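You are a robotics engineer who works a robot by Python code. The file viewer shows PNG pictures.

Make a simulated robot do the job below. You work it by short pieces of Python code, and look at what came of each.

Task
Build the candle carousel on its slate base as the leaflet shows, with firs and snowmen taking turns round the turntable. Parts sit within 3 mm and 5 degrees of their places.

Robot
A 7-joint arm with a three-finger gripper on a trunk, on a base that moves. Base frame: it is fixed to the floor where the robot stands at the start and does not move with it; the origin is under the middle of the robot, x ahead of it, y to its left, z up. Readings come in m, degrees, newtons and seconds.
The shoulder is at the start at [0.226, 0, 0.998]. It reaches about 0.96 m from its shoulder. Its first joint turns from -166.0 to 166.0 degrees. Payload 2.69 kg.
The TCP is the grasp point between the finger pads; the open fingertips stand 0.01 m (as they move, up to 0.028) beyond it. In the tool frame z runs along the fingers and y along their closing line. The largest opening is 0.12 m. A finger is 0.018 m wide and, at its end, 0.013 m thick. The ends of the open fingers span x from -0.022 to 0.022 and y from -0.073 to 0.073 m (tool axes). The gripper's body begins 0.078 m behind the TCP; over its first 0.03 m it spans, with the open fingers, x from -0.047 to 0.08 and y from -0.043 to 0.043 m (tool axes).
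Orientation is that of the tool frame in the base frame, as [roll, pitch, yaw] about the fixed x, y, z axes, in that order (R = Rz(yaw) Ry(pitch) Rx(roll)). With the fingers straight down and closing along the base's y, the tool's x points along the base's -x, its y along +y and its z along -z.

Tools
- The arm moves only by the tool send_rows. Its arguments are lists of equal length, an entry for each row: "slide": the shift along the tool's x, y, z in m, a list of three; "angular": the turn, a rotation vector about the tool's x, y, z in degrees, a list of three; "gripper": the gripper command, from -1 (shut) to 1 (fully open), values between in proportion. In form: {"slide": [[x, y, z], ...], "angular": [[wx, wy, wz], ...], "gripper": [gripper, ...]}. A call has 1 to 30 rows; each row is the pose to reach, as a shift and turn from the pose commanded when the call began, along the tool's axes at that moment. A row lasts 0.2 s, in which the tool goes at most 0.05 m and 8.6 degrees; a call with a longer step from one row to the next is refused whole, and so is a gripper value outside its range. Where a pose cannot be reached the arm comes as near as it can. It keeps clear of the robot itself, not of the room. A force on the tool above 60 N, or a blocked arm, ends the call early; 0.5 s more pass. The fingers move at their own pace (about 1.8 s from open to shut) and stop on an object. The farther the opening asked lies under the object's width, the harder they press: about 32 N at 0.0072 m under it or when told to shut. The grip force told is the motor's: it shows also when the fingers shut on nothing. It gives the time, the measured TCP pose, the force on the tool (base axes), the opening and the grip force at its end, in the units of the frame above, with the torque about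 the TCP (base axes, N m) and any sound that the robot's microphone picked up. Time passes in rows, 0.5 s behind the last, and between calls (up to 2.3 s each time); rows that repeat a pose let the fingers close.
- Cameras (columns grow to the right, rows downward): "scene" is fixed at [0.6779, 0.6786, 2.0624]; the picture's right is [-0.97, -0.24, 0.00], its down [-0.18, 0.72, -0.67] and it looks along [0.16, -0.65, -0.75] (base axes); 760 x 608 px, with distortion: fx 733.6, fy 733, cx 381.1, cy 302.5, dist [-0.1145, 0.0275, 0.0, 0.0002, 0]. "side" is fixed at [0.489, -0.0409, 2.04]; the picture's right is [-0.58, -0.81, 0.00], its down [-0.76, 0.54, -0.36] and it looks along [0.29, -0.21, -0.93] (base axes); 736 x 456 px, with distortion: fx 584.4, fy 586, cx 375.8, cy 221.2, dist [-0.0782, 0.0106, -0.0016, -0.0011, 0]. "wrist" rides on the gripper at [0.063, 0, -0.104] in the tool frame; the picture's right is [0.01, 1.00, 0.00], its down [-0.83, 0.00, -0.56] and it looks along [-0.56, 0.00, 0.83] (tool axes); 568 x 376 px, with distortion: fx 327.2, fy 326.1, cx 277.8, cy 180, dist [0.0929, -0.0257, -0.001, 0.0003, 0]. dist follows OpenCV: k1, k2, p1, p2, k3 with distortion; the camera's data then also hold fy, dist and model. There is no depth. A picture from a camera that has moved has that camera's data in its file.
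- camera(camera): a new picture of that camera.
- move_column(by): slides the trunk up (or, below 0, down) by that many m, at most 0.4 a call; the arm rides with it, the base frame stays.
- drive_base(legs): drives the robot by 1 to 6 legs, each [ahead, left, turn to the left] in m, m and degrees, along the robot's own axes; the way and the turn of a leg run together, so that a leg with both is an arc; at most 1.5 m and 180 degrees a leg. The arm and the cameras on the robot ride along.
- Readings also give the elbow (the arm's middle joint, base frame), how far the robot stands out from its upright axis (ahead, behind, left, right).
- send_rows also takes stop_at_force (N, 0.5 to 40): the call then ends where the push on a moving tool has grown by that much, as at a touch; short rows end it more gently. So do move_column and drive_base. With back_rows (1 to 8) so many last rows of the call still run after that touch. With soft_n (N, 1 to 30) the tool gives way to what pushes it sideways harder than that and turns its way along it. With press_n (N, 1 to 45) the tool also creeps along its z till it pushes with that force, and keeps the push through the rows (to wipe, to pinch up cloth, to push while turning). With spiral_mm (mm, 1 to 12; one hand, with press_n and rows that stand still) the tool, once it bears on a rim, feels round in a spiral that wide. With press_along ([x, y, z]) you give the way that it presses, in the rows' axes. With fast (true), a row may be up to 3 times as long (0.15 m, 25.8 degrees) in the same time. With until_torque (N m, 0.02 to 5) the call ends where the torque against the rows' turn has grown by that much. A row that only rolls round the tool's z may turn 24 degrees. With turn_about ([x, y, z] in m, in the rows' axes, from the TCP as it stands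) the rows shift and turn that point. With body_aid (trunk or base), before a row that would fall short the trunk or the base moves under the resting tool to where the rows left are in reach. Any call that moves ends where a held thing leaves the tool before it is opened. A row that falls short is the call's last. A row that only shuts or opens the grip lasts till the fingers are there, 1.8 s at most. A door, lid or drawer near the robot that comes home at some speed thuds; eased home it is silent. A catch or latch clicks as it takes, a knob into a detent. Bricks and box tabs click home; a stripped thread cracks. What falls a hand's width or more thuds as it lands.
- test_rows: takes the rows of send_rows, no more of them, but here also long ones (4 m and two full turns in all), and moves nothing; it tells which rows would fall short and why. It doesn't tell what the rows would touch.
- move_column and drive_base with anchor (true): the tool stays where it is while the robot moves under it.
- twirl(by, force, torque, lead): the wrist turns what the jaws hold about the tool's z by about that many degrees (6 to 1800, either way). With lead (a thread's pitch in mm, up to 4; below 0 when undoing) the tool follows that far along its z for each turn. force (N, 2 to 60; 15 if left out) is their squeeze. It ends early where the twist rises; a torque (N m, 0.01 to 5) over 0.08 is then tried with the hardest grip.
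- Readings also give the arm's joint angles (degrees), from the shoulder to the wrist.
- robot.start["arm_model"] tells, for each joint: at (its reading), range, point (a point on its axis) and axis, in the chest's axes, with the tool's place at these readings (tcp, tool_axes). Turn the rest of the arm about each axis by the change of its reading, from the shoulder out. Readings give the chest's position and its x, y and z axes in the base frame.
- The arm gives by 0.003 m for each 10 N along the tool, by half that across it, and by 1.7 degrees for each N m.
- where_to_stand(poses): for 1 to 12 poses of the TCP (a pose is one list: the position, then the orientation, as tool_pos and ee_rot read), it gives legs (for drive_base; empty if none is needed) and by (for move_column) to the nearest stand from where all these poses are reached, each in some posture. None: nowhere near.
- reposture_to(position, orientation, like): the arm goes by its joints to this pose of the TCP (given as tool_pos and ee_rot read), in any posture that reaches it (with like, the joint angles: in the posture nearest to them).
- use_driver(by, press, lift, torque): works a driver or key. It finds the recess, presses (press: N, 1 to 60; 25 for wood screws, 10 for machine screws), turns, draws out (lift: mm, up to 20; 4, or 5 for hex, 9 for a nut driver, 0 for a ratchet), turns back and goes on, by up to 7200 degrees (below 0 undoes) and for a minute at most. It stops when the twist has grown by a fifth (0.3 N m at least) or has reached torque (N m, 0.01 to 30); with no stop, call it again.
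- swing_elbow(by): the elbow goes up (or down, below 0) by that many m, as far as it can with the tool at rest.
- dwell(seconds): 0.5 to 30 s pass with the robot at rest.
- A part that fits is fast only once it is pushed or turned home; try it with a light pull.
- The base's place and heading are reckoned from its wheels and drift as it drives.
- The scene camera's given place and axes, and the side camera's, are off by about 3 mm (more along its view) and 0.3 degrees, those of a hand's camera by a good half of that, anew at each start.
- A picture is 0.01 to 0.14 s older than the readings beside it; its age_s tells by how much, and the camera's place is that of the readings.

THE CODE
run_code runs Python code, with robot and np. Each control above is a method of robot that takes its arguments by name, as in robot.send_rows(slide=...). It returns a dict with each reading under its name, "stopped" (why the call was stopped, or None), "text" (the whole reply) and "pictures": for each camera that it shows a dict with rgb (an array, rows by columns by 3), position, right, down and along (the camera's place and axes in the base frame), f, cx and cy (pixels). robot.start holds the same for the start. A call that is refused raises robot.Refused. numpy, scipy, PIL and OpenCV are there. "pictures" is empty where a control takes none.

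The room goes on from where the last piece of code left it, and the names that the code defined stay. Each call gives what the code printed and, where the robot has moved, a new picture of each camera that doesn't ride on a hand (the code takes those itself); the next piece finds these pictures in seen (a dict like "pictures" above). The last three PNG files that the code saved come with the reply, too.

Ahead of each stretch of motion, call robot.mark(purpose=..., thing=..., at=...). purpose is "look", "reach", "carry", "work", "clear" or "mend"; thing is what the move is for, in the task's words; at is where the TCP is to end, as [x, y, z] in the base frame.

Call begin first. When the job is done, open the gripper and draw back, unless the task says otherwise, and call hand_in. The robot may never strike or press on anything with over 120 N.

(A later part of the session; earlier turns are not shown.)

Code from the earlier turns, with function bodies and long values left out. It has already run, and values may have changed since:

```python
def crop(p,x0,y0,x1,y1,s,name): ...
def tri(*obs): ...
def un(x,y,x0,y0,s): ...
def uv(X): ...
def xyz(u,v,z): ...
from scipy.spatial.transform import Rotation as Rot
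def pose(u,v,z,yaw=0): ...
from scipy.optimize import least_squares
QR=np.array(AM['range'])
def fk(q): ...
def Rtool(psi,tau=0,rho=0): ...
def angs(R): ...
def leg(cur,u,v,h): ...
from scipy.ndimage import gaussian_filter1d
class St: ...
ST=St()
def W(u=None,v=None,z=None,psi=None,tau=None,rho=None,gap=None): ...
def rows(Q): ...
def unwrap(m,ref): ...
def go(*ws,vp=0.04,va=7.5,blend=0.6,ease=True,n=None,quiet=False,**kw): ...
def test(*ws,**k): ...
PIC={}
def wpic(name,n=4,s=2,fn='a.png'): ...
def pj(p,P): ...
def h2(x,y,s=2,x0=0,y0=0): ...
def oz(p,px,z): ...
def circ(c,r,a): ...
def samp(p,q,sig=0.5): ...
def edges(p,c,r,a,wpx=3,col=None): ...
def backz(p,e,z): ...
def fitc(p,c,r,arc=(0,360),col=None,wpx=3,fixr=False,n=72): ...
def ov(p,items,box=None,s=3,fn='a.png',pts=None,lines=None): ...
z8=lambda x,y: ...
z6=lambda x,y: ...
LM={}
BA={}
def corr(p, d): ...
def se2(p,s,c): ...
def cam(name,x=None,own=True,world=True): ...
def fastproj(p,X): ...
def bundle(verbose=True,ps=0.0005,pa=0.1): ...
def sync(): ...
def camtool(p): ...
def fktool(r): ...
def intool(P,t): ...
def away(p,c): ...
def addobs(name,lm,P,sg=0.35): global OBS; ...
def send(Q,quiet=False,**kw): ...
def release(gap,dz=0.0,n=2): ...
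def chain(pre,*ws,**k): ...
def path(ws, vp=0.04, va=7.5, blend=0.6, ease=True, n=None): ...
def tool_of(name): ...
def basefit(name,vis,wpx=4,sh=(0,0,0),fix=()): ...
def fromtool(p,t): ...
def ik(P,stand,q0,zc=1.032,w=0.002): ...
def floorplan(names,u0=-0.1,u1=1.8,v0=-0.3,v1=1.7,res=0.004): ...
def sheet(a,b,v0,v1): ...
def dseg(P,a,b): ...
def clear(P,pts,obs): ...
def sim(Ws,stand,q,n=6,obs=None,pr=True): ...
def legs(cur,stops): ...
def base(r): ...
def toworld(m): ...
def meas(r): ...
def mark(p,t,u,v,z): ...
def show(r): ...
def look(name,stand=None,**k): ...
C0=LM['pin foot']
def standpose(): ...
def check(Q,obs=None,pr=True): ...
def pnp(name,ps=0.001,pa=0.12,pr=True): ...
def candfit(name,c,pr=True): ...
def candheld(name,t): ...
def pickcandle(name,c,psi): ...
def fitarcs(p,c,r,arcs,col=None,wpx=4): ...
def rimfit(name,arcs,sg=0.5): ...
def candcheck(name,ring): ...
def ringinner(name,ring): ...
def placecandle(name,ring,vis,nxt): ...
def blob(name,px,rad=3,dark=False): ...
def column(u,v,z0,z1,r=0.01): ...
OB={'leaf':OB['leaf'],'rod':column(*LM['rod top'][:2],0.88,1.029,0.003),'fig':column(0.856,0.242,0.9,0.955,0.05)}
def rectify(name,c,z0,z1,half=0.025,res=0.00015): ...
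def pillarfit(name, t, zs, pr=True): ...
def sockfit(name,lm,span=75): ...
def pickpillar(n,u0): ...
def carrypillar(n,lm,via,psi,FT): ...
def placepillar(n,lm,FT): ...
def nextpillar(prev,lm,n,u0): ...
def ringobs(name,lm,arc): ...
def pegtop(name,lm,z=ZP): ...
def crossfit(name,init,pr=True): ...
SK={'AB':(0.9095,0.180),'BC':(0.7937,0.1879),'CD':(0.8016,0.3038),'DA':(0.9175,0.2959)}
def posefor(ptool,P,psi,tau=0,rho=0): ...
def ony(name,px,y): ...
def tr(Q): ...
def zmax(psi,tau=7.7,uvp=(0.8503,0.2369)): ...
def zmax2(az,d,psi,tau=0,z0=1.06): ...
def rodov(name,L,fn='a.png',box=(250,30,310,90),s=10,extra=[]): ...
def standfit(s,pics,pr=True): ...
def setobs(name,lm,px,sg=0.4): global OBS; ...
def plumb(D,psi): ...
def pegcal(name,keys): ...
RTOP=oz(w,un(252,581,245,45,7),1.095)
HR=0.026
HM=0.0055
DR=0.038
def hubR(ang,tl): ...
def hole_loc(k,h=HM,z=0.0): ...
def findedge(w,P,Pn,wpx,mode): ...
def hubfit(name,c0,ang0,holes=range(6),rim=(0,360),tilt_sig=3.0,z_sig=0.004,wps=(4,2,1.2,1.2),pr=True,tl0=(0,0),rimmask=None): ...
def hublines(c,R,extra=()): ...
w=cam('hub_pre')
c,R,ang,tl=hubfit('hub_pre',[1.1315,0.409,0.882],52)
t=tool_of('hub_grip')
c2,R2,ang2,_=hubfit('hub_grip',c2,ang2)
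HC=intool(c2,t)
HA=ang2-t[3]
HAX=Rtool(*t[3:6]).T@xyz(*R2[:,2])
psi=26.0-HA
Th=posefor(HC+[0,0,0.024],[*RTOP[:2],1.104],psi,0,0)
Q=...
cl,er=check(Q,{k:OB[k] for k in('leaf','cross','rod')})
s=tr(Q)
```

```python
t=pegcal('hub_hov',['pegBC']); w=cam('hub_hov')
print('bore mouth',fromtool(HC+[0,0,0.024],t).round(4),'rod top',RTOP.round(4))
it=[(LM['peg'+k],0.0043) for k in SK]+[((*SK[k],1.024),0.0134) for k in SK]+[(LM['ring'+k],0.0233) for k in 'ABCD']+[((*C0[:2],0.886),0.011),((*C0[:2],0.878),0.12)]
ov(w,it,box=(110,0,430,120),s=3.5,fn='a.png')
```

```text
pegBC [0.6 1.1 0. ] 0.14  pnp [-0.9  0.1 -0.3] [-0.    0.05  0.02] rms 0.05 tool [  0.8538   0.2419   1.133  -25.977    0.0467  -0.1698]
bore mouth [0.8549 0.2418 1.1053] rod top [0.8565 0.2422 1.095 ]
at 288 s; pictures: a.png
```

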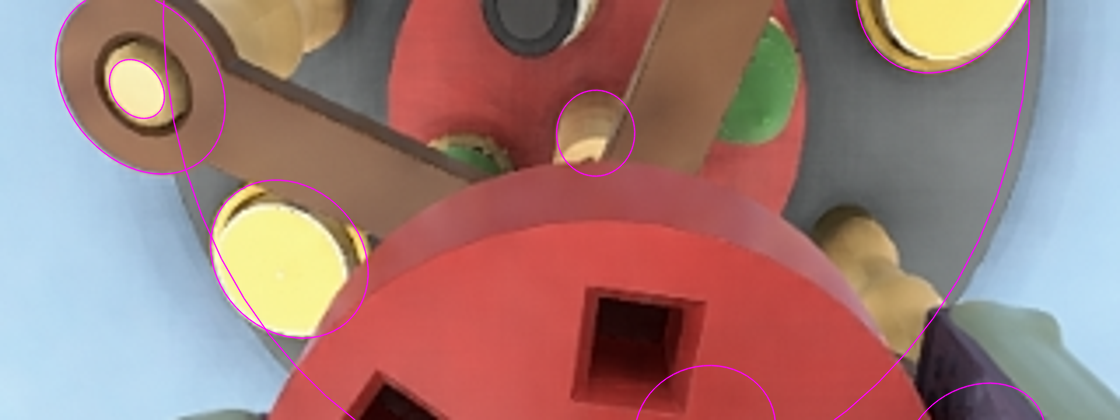

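```python
ST.cmd=t.copy()
T1=posefor(HC+[0,0,0.024],[0.8562,0.2421,1.098],psi,0,0)
mark('carry','hub',*T1[:2],1.10)
r=go(W(*T1),W(z=1.085),vp=[0.003,0.004],blend=0.3,stop_at_force=10)
p=look('hub_down',fn='a.png'); t=pegcal('hub_down',['pegBC']); print('hub top',fromtool(HC,t).round(4))
c3,R3,ang3,_=hubfit('hub_down',fromtool(HC,t),26); print((intool(c3,t)*1000).round(1))
```

```text
t 291.2 | uvz [0.8567 0.2415 1.0863] ang [-26.5  -0.   -0.2] F [-0.   0.1  7.8] M [0.01 0.01 0.03] gap 0.0755 gf 30.6
   q [-46.1, 115.4, 58.3, 113.9, 52.7, 104.9, 126.5] elbow [0.769 0.575 1.205]
   meas-cmd mm [ 1.6 -0.6  1.3] [-0.18 -0.   -0.2 ] rows 15
  cam-cmd [ 1.9 -0.2  3.4] [-0.15  0.16 -0.08]  fk-cmd [ 1.2 -0.2  2.1]
   pegBC [0.7 0.4 0. ] 0.1  pnp [-0.5 -0.2 -0.3] [-0.01  0.03  0.  ] rms 0.03 tool [  0.8564   0.2415   1.0885 -26.4423   0.1475  -0.1065]
hub top [0.8575 0.2415 1.0848]
hub c [0.8576 0.2415 1.0848] ang 25.82 axis lean u,v deg [-0.18  0.1 ] med px 0.29 n 85 70 sd [0.04 0.03 0.08] [0.15 0.16 0.08]
[-1.1  0.5  3.7]
at 291 s; pictures: scene, side, a.png
```

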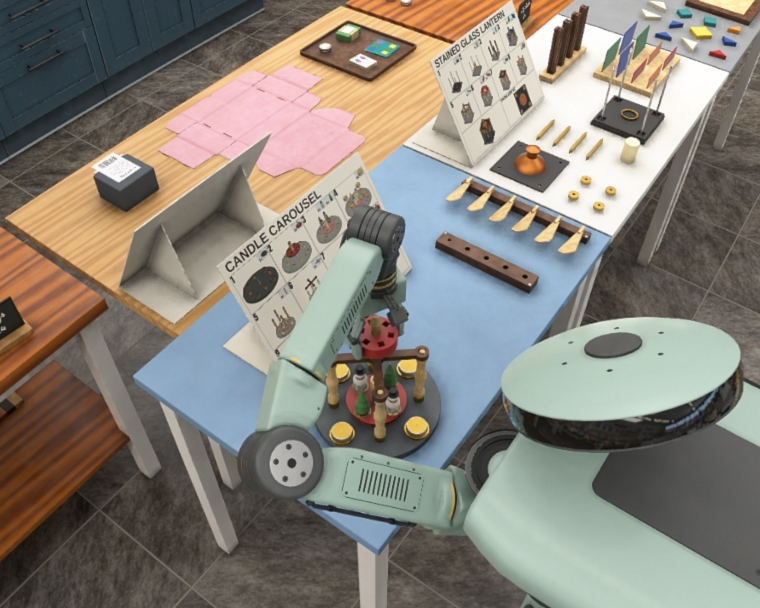

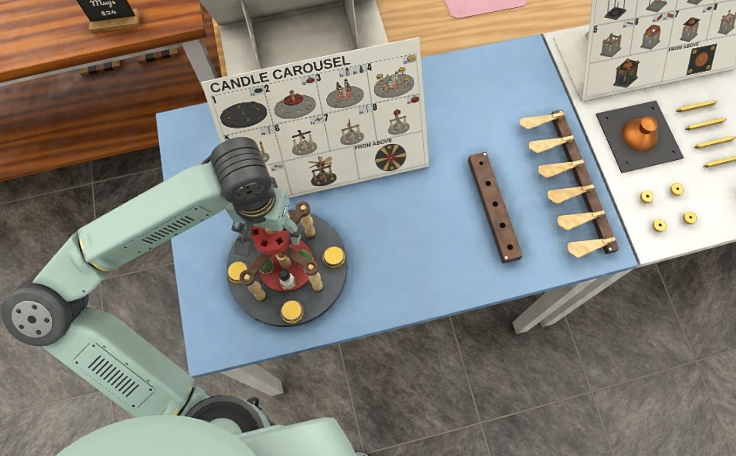

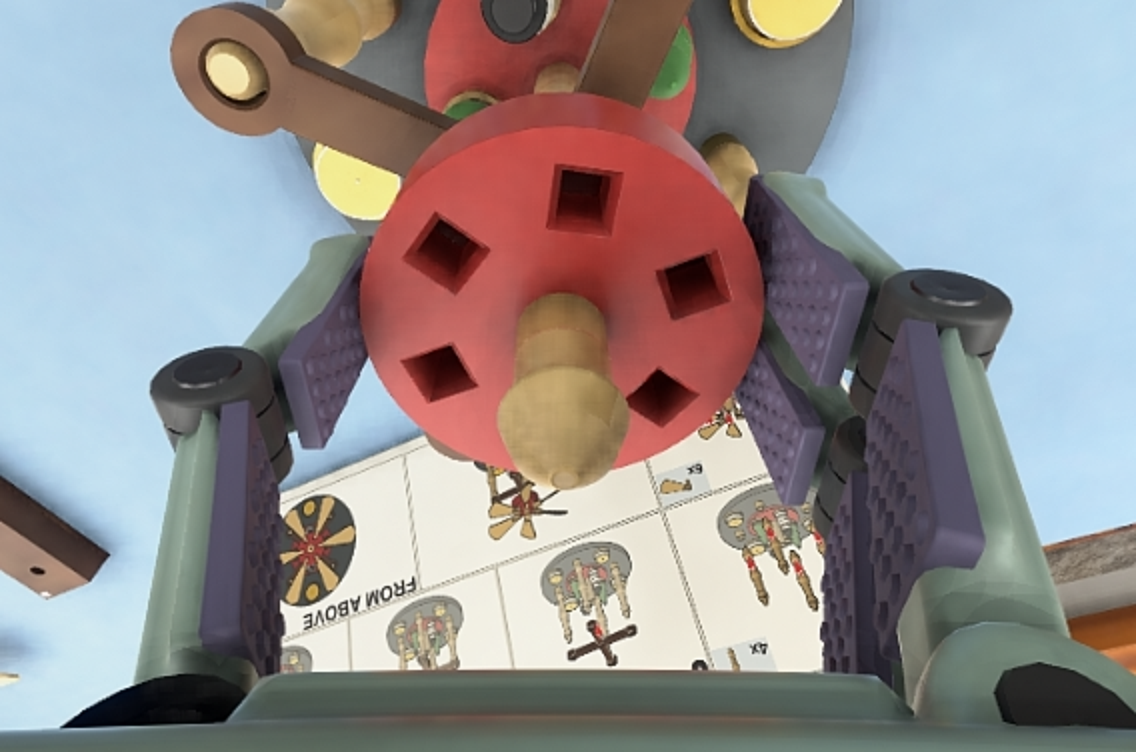

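```python
ST.cmd=np.r_[t[:2],1.0858,t[3:]]
mark('clear','hub',t[0],t[1],1.152)
pre=np.array([np.r_[t[:2],1.0878,t[3:],0.10]]*2)
Q=chain(pre,W(z=1.152),vp=0.02); print(tr(Q))
send(Q); p=look('hub_after',fn='a.png'); t=pegcal('hub_after',['pegBC','pegDA'])
c3,R3,ang3,_=hubfit('hub_after',c3,26)
```

```text
every row is in reach
t 293.0 | uvz [0.8552 0.2408 1.1492] ang [-26.5  -0.   -0.2] F [ 0.7  0.6 -0.3] M [-0.02 -0.02  0.07] gap 0.0996 gf 0.1
   q [-44.8, 120.2, 54.2, 105.1, 48.6, 110.6, 128.5] elbow [0.762 0.56  1.237]
   meas-cmd mm [-1.2 -0.7 -2.8] [-0.02 -0.15 -0.09] rows 7
  cam-cmd [ 0.1 -0.2 -2. ] [-0.13 -0.07 -0.08]  fk-cmd [-0.6  0.1 -1.7]
   pegBC [ 0.5 -0.1  0. ] 0.39   pegDA [0.4 0.5 0. ] 0.15  pnp [-0.3 -0.3  0.2] [-0.01  0.04 -0.05] rms 0.11 tool [  0.8562   0.241    1.1497 -26.6374   0.0722  -0.1964]
hub c [0.856  0.2432 1.0838] ang 25.30 axis lean u,v deg [0.65 0.17] med px 0.19 n 99 78 sd [0.05 0.03 0.15] [0.25 0.25 0.09]
at 293 s; pictures: scene, side, a.png
```

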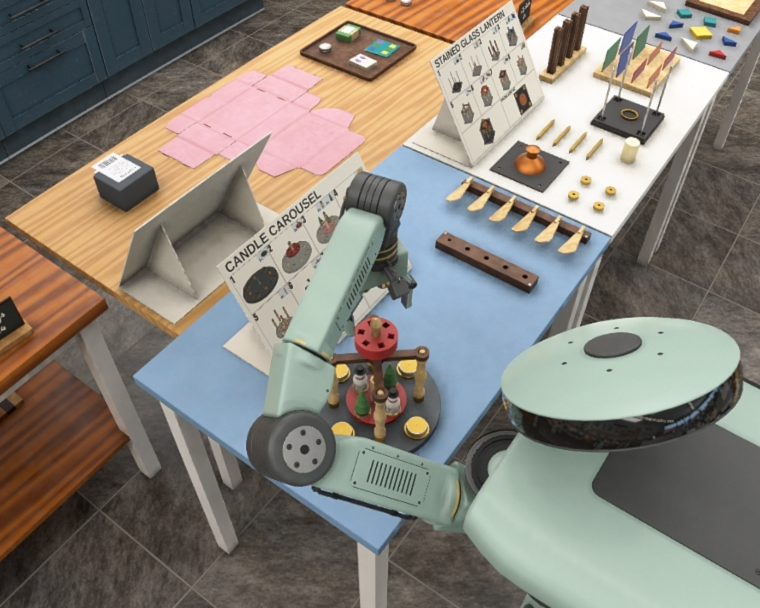

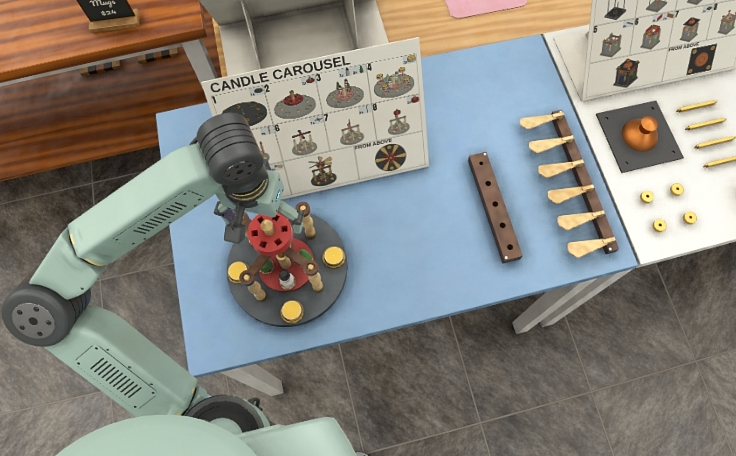

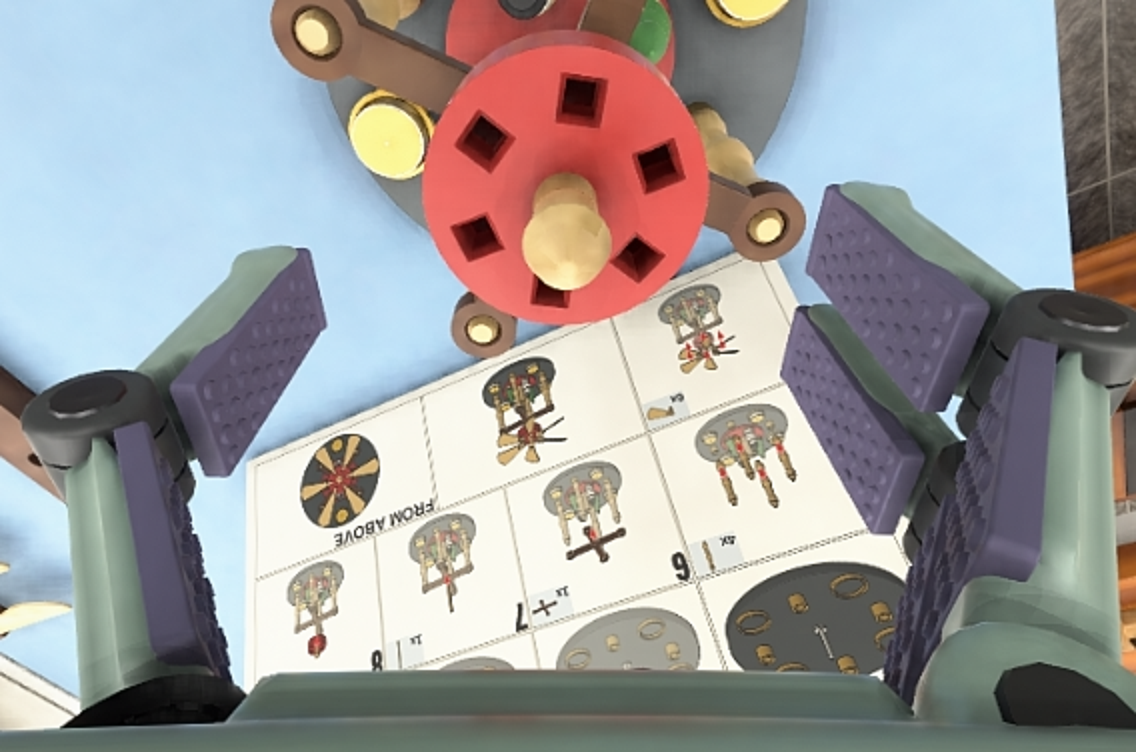

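```python
HUBC=c3.copy(); HUBA=ang3
VU=0.745+0.063*np.arange(6)
for nme in PIC:
    if nme in('S','D'): continue
    w=cam(nme); P=np.array([[u_,-0.43,0.89] for u_ in VU]); d=(np.array([xyz(*p_) for p_ in P])-np.array(w['position']))@np.array(w['along']); q=pj(w,P)
    ok=(d>0.05)&(q>0).all(1)&(q<[568,335]).all(1)
    if ok.any() and d[ok].min()<0.36: print(nme,[(i,*q[i].round(0).astype(int).tolist(),round(float(d[i]),2)) for i in np.where(ok)[0]],'cam',uv(w['position']).round(2))
```

```text
tt_pre [(np.int64(2), 338, 62, 0.13)] cam [ 1.09 -0.3   1.18]
sn1_pre [(np.int64(2), 442, 214, 0.16)] cam [0.75 0.01 1.08]
sn1_after [(np.int64(4), 258, 177, 0.24)] cam [0.75 0.23 1.11]
f2_at [(np.int64(2), 292, 180, 0.1)] cam [ 0.91 -0.14  1.01]
f2_grip [(np.int64(2), 158, 154, 0.11)] cam [ 0.91 -0.14  1.01]
sn2_over [(np.int64(2), 100, 196, 0.24)] cam [0.83 0.25 1.05]
sn2_down [(np.int64(2), 429, 159, 0.22)] cam [0.83 0.25 1.03]
c4_at [(np.int64(0), 280, 177, 0.25)] cam [1.23 0.17 1.  ]
c4_grip [(np.int64(0), 279, 177, 0.25)] cam [1.23 0.17 1.  ]
c4_over [(np.int64(5), 29, 224, 0.24)] cam [0.89 0.24 1.02]
c4_down [(np.int64(5), 163, 200, 0.24)] cam [0.89 0.24 1.02]
c4_after [(np.int64(4), 38, 195, 0.24)] cam [0.89 0.24 1.07]
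c2_over [(np.int64(2), 35, 226, 0.25)] cam [0.69 0.25 1.03]
c2_down [(np.int64(2), 107, 212, 0.24)] cam [0.69 0.25 1.02]
V0 [(np.int64(0), 315, 101, 0.31), (np.int64(1), 262, 135, 0.34), (np.int64(2), 215, 165, 0.36), (np.int64(3), 173, 192, 0.38), (np.int64(4), 134, 217, 0.4), (np.int64(5), 99, 239, 0.42)] cam [ 0.71 -0.54  1.19]
p1_pre [(np.int64(4), 16, 107, 0.29), (np.int64(5), 41, 170, 0.32)] cam [ 0.87 -0.22  1.16]
p1_at [(np.int64(5), 2, 206, 0.28)] cam [ 0.87 -0.22  1.11]
p1_grip [(np.int64(5), 2, 207, 0.28)] cam [ 0.87 -0.22  1.11]
p2_pre [(np.int64(3), 11, 90, 0.28), (np.int64(4), 37, 157, 0.31), (np.int64(5), 57, 209, 0.35)] cam [ 0.82 -0.22  1.16]
p2_at [(np.int64(5), 21, 255, 0.3)] cam [ 0.82 -0.23  1.11]
p2_grip [(np.int64(5), 21, 255, 0.3)] cam [ 0.82 -0.23  1.11]
p3_pre [(np.int64(2), 5, 74, 0.27), (np.int64(3), 33, 145, 0.31), (np.int64(4), 53, 201, 0.34), (np.int64(5), 69, 246, 0.38)] cam [ 0.77 -0.23  1.16]
p3_at [(np.int64(4), 17, 242, 0.3), (np.int64(5), 39, 289, 0.33)] cam [ 0.77 -0.22  1.1 ]
p3_grip [(np.int64(4), 17, 242, 0.3), (np.int64(5), 39, 289, 0.33)] cam [ 0.77 -0.22  1.1 ]
p4_pre [(np.int64(1), 0, 63, 0.27), (np.int64(2), 29, 137, 0.3), (np.int64(3), 51, 194, 0.34), (np.int64(4), 68, 240, 0.37), (np.int64(5), 81, 278, 0.41)] cam [ 0.72 -0.23  1.16]
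p4_at [(np.int64(3), 12, 227, 0.29), (np.int64(4), 35, 276, 0.32), (np.int64(5), 53, 316, 0.36)] cam [ 0.72 -0.22  1.11]
p4_grip [(np.int64(3), 12, 227, 0.29), (np.int64(4), 35, 276, 0.32), (np.int64(5), 54, 316, 0.36)] cam [ 0.72 -0.22  1.11]
cr_pre [(np.int64(5), 184, 159, 0.14)] cam [ 0.77 -0.18  1.05]
rod_pre [(np.int64(2), 234, 29, 0.11)] cam [ 0.92 -0.27  1.16]
at 293 s; pictures: none, as the robot has not moved
```

```python
crop(PIC['V0'],170,60,370,230,5.5,'a.png'); crop(PIC['p4_pre'],0,90,200,300,5,'b.png'); crop(PIC['rod_up'],100,0,300,130,5.5,'c.png')
```

```text
at 293 s; pictures: a.png, b.png, c.png
```

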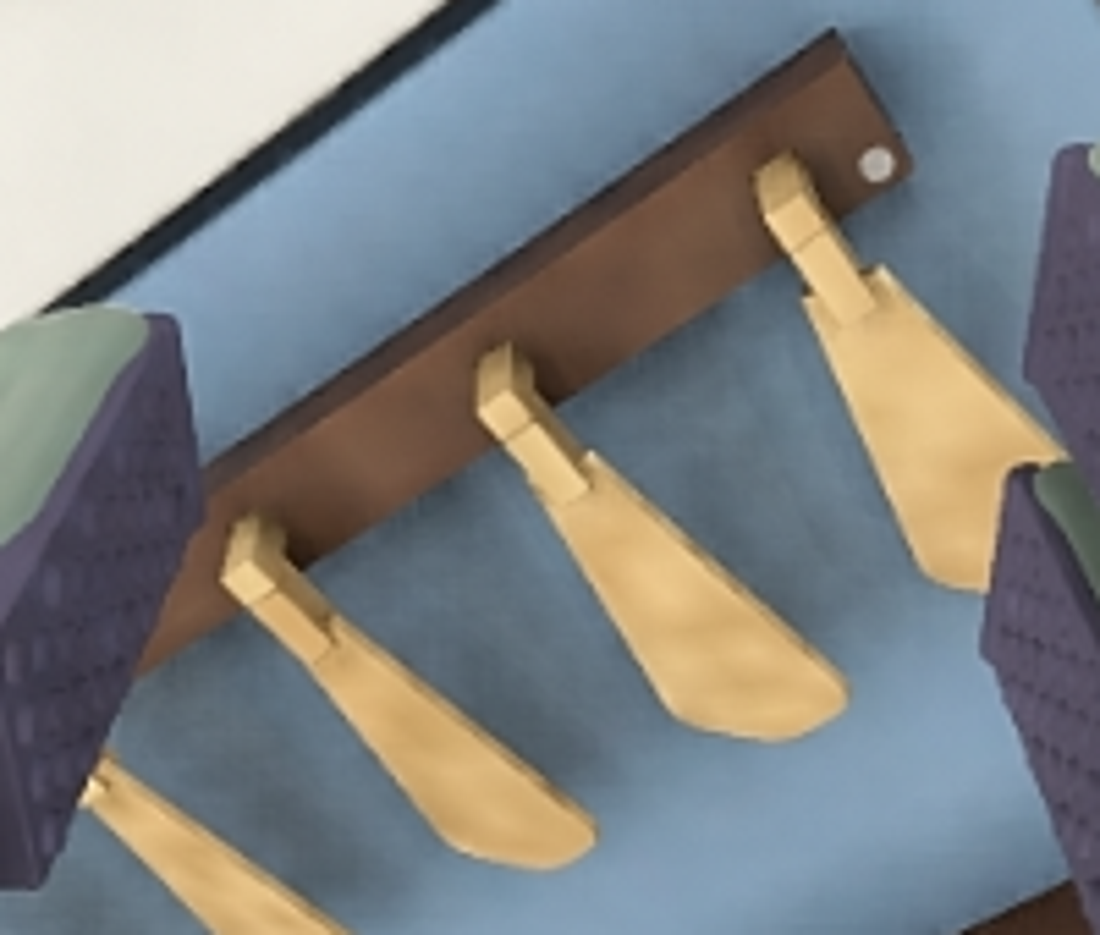

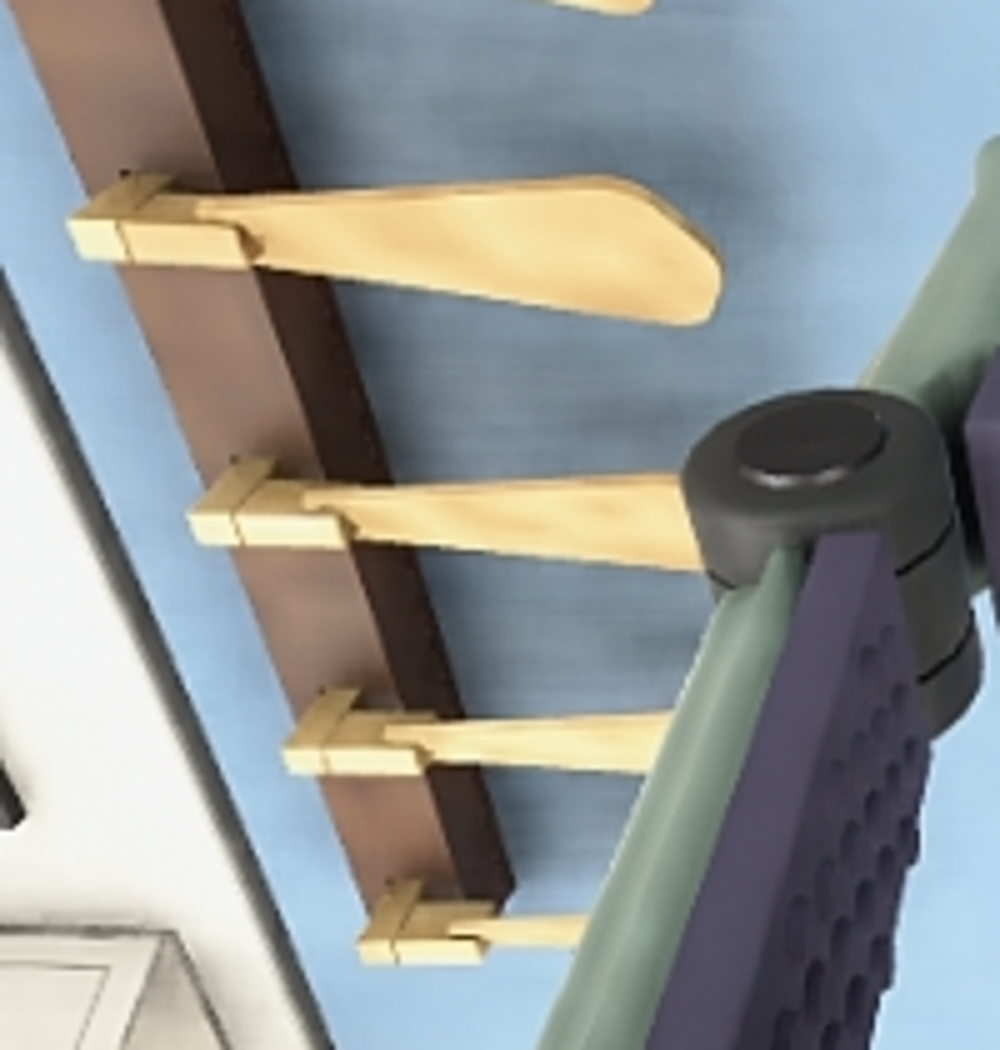

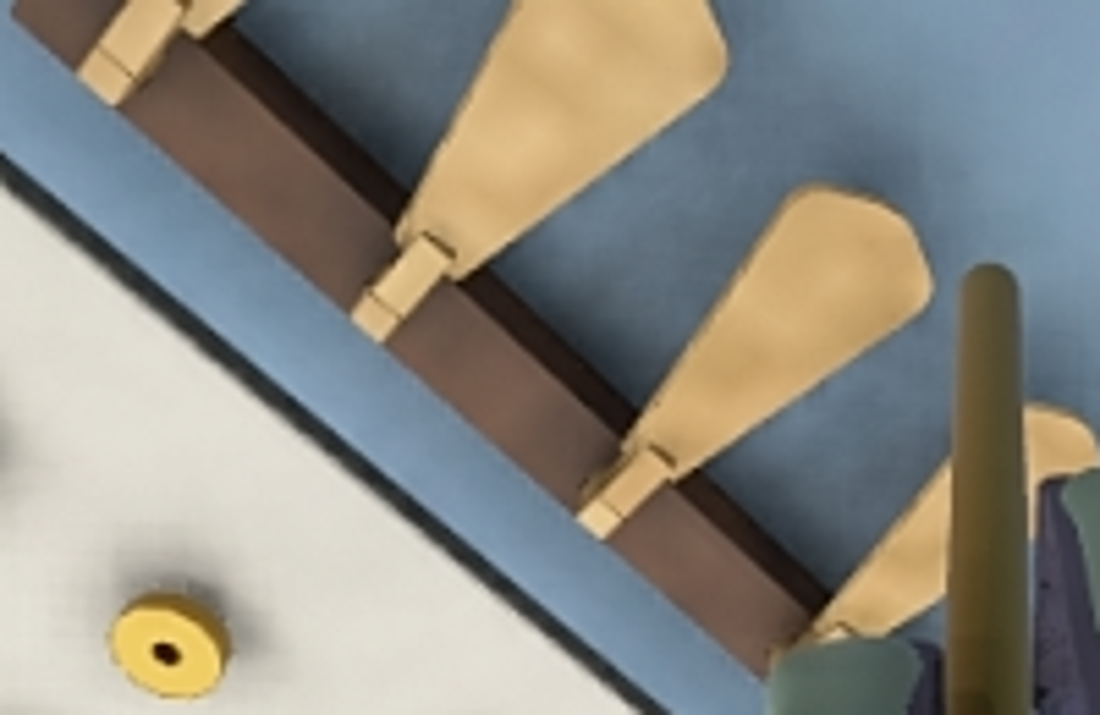

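```python
A_=lambda x,y:(cam('V0'),un(x,y,170,60,5.5)); B_=lambda x,y:(cam('p4_pre'),un(x,y,0,90,5)); C_=lambda x,y:(cam('rod_up'),un(x,y,100,0,5.5))
pts={'back -u':[A_(250,560),B_(67,220),C_(350,316)],'back +u':[A_(220,578),B_(82,258),C_(381,343)],
'seam -u':[A_(276,590),B_(120,222),C_(370,290)],'seam +u':[A_(246,606),B_(133,260),C_(402,316)],
'end -u':[A_(334,649),B_(238,227),C_(424,234)],'end +u':[A_(305,666),B_(252,265),C_(454,260)],
'root -u':[A_(336,613),B_(197,205),C_(394,237)],'foot back -u':[A_(250,513),B_(125,175)],'foot front -u':[A_(285,540),B_(175,177)],
'tip +u':[A_(455,848),B_(700,323),C_(725,65)],'tip -u':[A_(597,832),B_(612,178)]}
for k,v in pts.items():
    X=tri(*v); print(k,uv(X[0]).round(4),np.round(X[1],4))
```

```text
back -u [ 0.8354 -0.4305  0.9184] [22.1 20.9 34. ]
back +u [ 0.8424 -0.4308  0.918 ] [22.  20.7 33.5]
seam -u [ 0.8352 -0.423   0.9184] [22.6 20.7 34.2]
seam +u [ 0.8422 -0.4233  0.9178] [22.5 20.5 33.9]
end -u [ 0.8356 -0.4065  0.9168] [22.9 20.1 34.1]
end +u [ 0.8425 -0.4065  0.9165] [22.9 20.1 33.9]
root -u [ 0.832  -0.4119  0.9157] [22.  20.6 33.9]
foot back -u [ 0.8658 -0.4383  0.8791] [0.6 0.6]
foot front -u [ 0.8646 -0.4296  0.8794] [0.1 0.1]
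tip +u [ 0.856  -0.3438  0.9003] [24.  19.3 34. ]
tip -u [ 0.8473 -0.3452  0.8998] [0.4 0.4]
at 293 s; pictures: none, as the robot has not moved
```

```python
pts={'back -u':[A_(250,560),B_(67,220),C_(577,517)],'back +u':[A_(220,578),B_(82,258),C_(603,541)],
'seam -u':[A_(276,590),B_(120,222),C_(592,497)],'seam +u':[A_(246,606),B_(133,260),C_(620,520)],
'end -u':[A_(334,649),B_(238,227),C_(648,446)],'end +u':[A_(305,666),B_(252,265),C_(676,470)],
'root -u':[A_(336,613),B_(197,205),C_(622,447)],
'tip +u':[A_(455,848),B_(700,323),C_(930,297)],'tip -u':[A_(597,832),B_(612,178),C_(800,190)],
'1 back -u':[A_(510,390),C_(350,316)],'1 back +u':[A_(477,410),C_(381,343)],'1 seam -u':[A_(535,420),C_(370,290)],'1 end -u':[A_(590,489),C_(424,234)],'1 end +u':[A_(560,510),C_(454,260)],'1 root -u':[A_(593,451),C_(394,237)],'1 root +u':[A_(530,480),C_(460,280)]}
for k,v in pts.items():
    X=tri(*v); print(k,uv(X[0]).round(4),np.round(X[1],4))
crop(PIC['V0'],300,80,345,130,18,'a.png'); crop(PIC['p4_pre'],5,115,70,155,15,'b.png'); crop(PIC['p1_pre'],0,85,70,185,10,'c.png')
```

```text
back -u [ 0.8649 -0.4362  0.8968] [0.4 0.6 0.5]
back +u [ 0.8725 -0.4365  0.8965] [0.5 0.6 0.6]
seam -u [ 0.8643 -0.4286  0.8973] [0.2 0.5 0.6]
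seam +u [ 0.8721 -0.4289  0.8967] [0.1 0.1 0.1]
end -u [ 0.8648 -0.4108  0.8954] [0.4 0.2 0.3]
end +u [ 0.8727 -0.4107  0.8949] [0.2 0.5 0.4]
root -u [ 0.861  -0.4163  0.8941] [0.7 0.8 0.5]
tip +u [ 0.8878 -0.3442  0.8767] [0.1 0.3 0.3]
tip -u [ 0.8478 -0.3446  0.8989] [0.2 1.1 1. ]
1 back -u [ 0.8028 -0.4364  0.8963] [0.1 0.1]
1 back +u [ 0.8105 -0.4365  0.8957] [0.3 0.3]
1 seam -u [ 0.8026 -0.4288  0.8959] [0.1 0.1]
1 end -u [ 0.803  -0.4109  0.895 ] [0. 0.]
1 end +u [ 0.8103 -0.4105  0.8949] [0.1 0.1]
1 root -u [ 0.7989 -0.4166  0.8936] [0.5 0.5]
1 root +u [ 0.814  -0.416   0.8878] [0.4 0.4]
at 293 s; pictures: a.png, b.png, c.png
```

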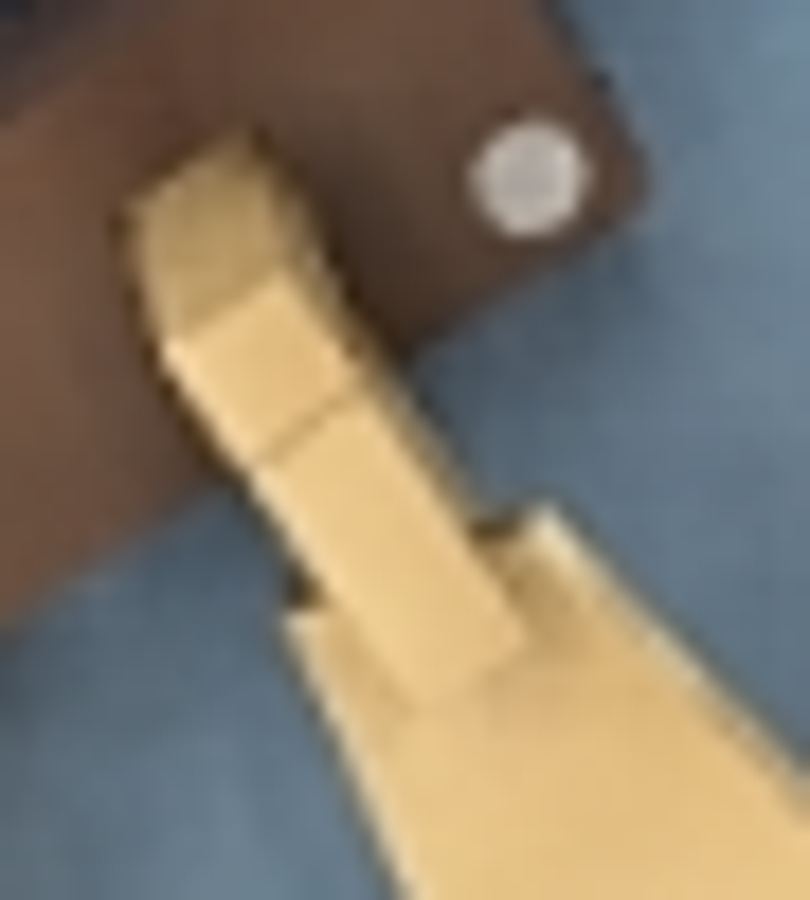

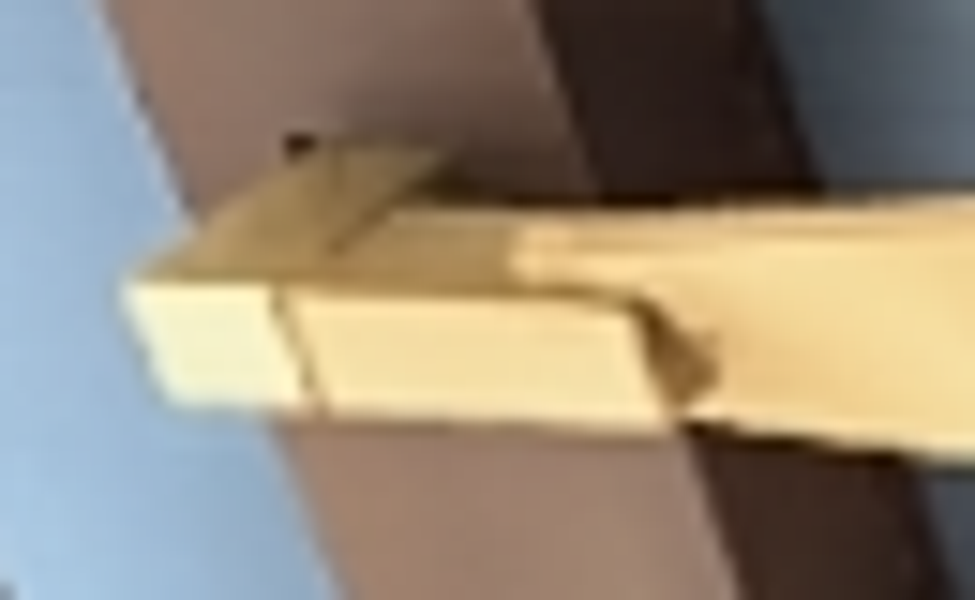

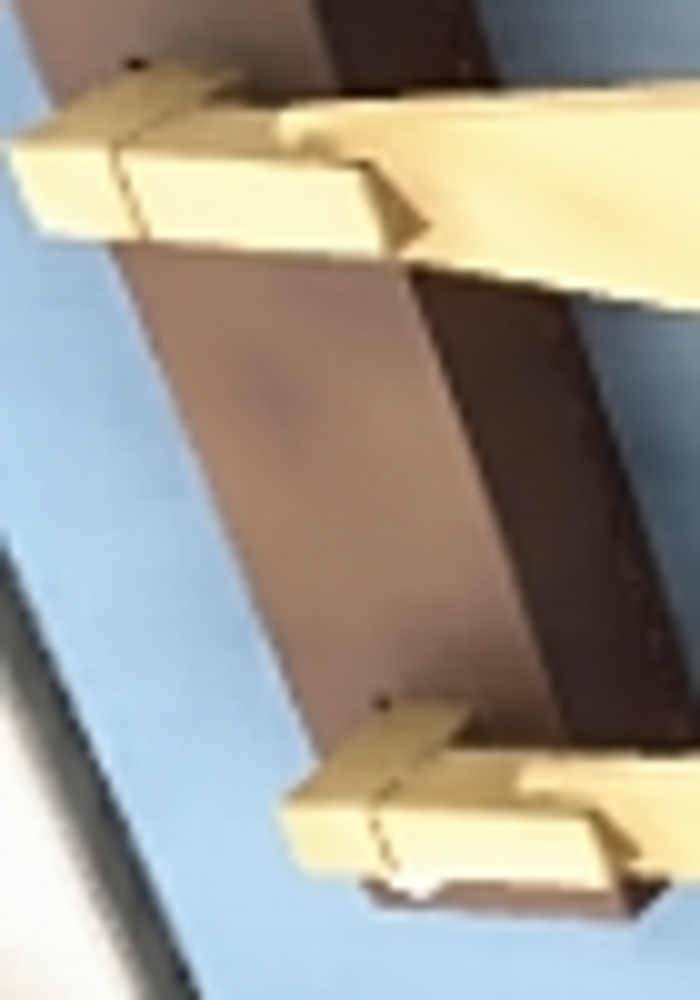

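```python
w=cam('hub_at'); cc,RR,aa,_=hubfit('hub_at',[1.1318,0.4104,0.8824],52.5)
prof=[(0.0,0.009),(0.010,0.009),(0.020,0.008),(0.027,0.011),(0.032,0.0085),(0.038,0.002)]
ov(w,[(cc+[0,0,z],r_) for z,r_ in prof],box=(235,135,325,255),s=8,fn='a.png')
for i,(cm,m,st,q) in enumerate(ST.log):
    if cm[2]<0.897: print(i,cm[:3].round(4),'gap',round(cm[6],3),'dz',round((m[2]-cm[2])*1000,1),bool(st))
print(BA['mount'][:3]*1000,np.degrees(BA['mount'][3:]))
crop(PIC['cr_grip'],215,60,345,160,8,'b.png')
```

```text
hub c [1.1318 0.4104 0.8825] ang 52.46 axis lean u,v deg [ 0.03 -0.27] med px 0.19 n 82 75 sd [0.04 0.03 0.08] [0.12 0.13 0.08]
Traceback (most recent call last):
  File "code121", line 4, in <module>
    for i,(cm,m,st,q) in enumerate(ST.log):
          ^^^^^^^^^^^
ValueError: not enough values to unpack (expected 4, got 3)
at 293 s; pictures: a.png
```

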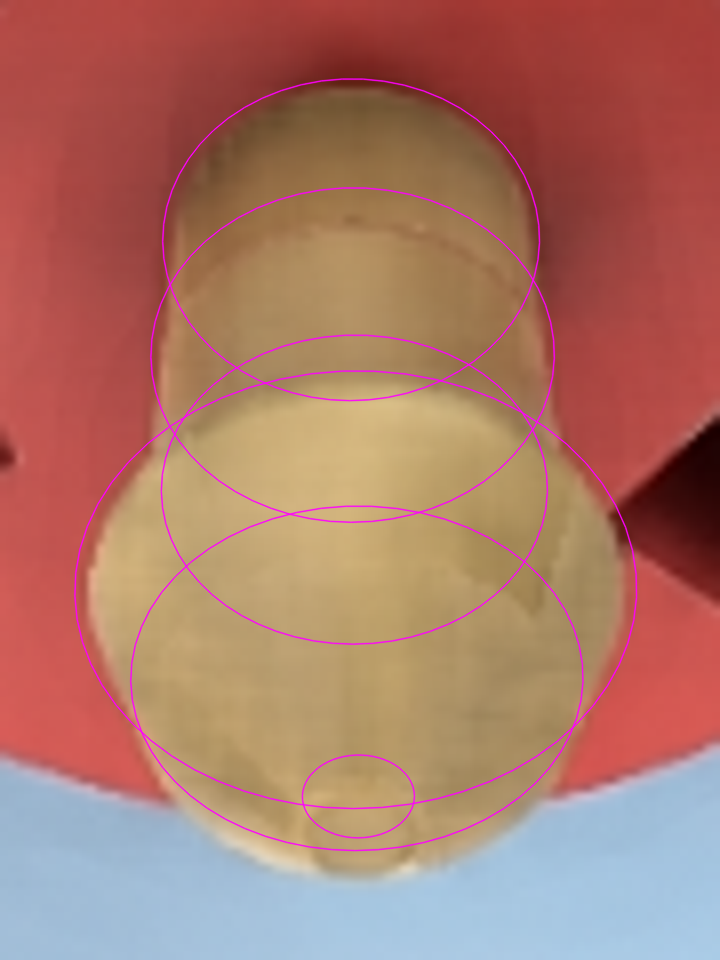

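```python
for i,e in enumerate(ST.log):
    cm,m,st=e[:3]
    if cm[2]<0.897: print(i,cm[:3].round(4),'gap',round(cm[6],3),'dz',round((m[2]-cm[2])*1000,1),bool(st))
print(BA['mount'][:3]*1000,np.degrees(BA['mount'][3:]))
for n_ in PIC:
    if n_.endswith('_grip') or n_.endswith('_at'):
        print(n_,tool_of(n_)[2].round(4),end='; ')
print(); print(QR)
```

```text
33 [1.2598 0.1131 0.8935] gap 0.06 dz -1.8 False
34 [1.2598 0.1131 0.8945] gap 0.032 dz -3.5 False
39 [1.2502 0.4131 0.8925] gap 0.058 dz -0.7 False
40 [1.2502 0.4131 0.8925] gap 0.032 dz -0.6 False
45 [0.9502 0.4273 0.8925] gap 0.058 dz 0.2 False
46 [0.9502 0.4273 0.8925] gap 0.032 dz 0.2 False
52 [0.8925 0.0217 0.8925] gap 0.058 dz 0.2 False
53 [0.8925 0.0217 0.8925] gap 0.032 dz 0.5 False
87 [ 0.8147 -0.1311  0.8875] gap 0.036 dz 0.9 False
88 [ 0.8147 -0.1311  0.8875] gap 0.0 dz 0.6 False
101 [1.1326 0.4095 0.888 ] gap 0.094 dz -1.8 False
102 [1.1312 0.4105 0.8858] gap 0.0 dz 0.9 False
[-0.7326 -1.298  -0.6511] [ 0.0256 -0.01   -0.1394]
tt_at 0.918; tt_grip 0.9192; sn1_at 0.9008; sn1_grip 0.9001; f2_at 0.9016; f2_grip 0.9051; f1_at 0.9081; f1_grip 0.9081; sn2_at 0.9; sn2_grip 0.9001; c4_at 0.8915; c4_grip 0.8917; c1_at 0.893; c1_grip 0.8933; c2_at 0.8936; c2_grip 0.8935; c3_at 0.893; c3_grip 0.8924; p1_at 1.0049; p1_grip 1.0044; p2_at 1.0011; p2_grip 1.001; p3_at 1.0011; p3_grip 1.0011; p4_at 1.0026; p4_grip 1.0026; cr_grip 0.8873; rod_at 0.9982; rod_grip 0.9984; hub_at 0.8858; hub_grip 0.8863; 
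[[-164.  164.]
 [ -66.  124.]
 [-147.  147.]
 [   2.  147.]
 [-164.  164.]
 [-115.  115.]
 [-172.  172.]]
at 293 s; pictures: none, as the robot has not moved
```

```python
def virt(Q,S2):
    s1=standpose(); a=np.radians(s1[2]-S2[2]); Rz=np.array([[np.cos(a),-np.sin(a)],[np.sin(a),np.cos(a)]]); Q=np.array(Q,float).copy()
    Q[:,:2]=(Q[:,:2]-S2[:2])@Rz.T+s1[:2]; Q[:,3]+=s1[2]-S2[2]; return Q
S2=np.array([0.318,-0.290,32.0])
VU=0.7447+0.062*np.arange(6)
def hubpose(th,z): return np.r_[HUBC[:2]+0.04*np.array([np.cos(np.radians(th)),np.sin(np.radians(th))]),z,th+9.8,0,0,0.02]
for k,th in zip(range(6),(86,146,26,206,326,266)):
    pk=np.r_[VU[k],-0.4186,0.92,99.8,3,0,0.02]; up=pk+[0,0,0.06,0,0,0,0]; mid=np.r_[0.87,-0.2,1.14,(99.8*2+th+9.8)/3,0,0,0.02]; m2=np.r_[0.86,0.05,1.155,th+9.8,0,0,0.02]
    Q=np.array([np.r_[0.85,-0.15,1.14,40,0,0,0.02],up,pk,up,mid,m2,hubpose(th,1.155),hubpose(th,1.12),hubpose(th,1.16),hubpose(th,1.165),hubpose(th,1.17)])
    print(k,th,tr(virt(Q,S2)))
```

```text
0 86 every row is in reach
1 146 every row is in reach
2 26 every row is in reach
3 206 would fall short: row 6, 7, 8, 9, 10, 11 (row 6: joint 6, 7 at its end (1 is at the shoulder); short by 0.099 m and 111.0 degrees; another posture of the arm reaches the last pose; with body_aid the robot looks for a place from which the rows are in reach)
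4 326 would fall short: row 6, 7, 8, 9, 10, 11 (row 6: joint 6, 7 at its end (1 is at the shoulder); short by 0.011 m and 8.0 degrees; another posture of the arm reaches the last pose; with body_aid the robot looks for a place from which the rows are in reach)
5 266 would fall short: row 6, 7, 8, 9, 10, 11 (row 6: joint 6, 7 at its end (1 is at the shoulder); short by 0.061 m and 58.0 degrees; another posture of the arm reaches the last pose; with body_aid the robot looks for a place from which the rows are in reach)
at 293 s; pictures: scene, side
```

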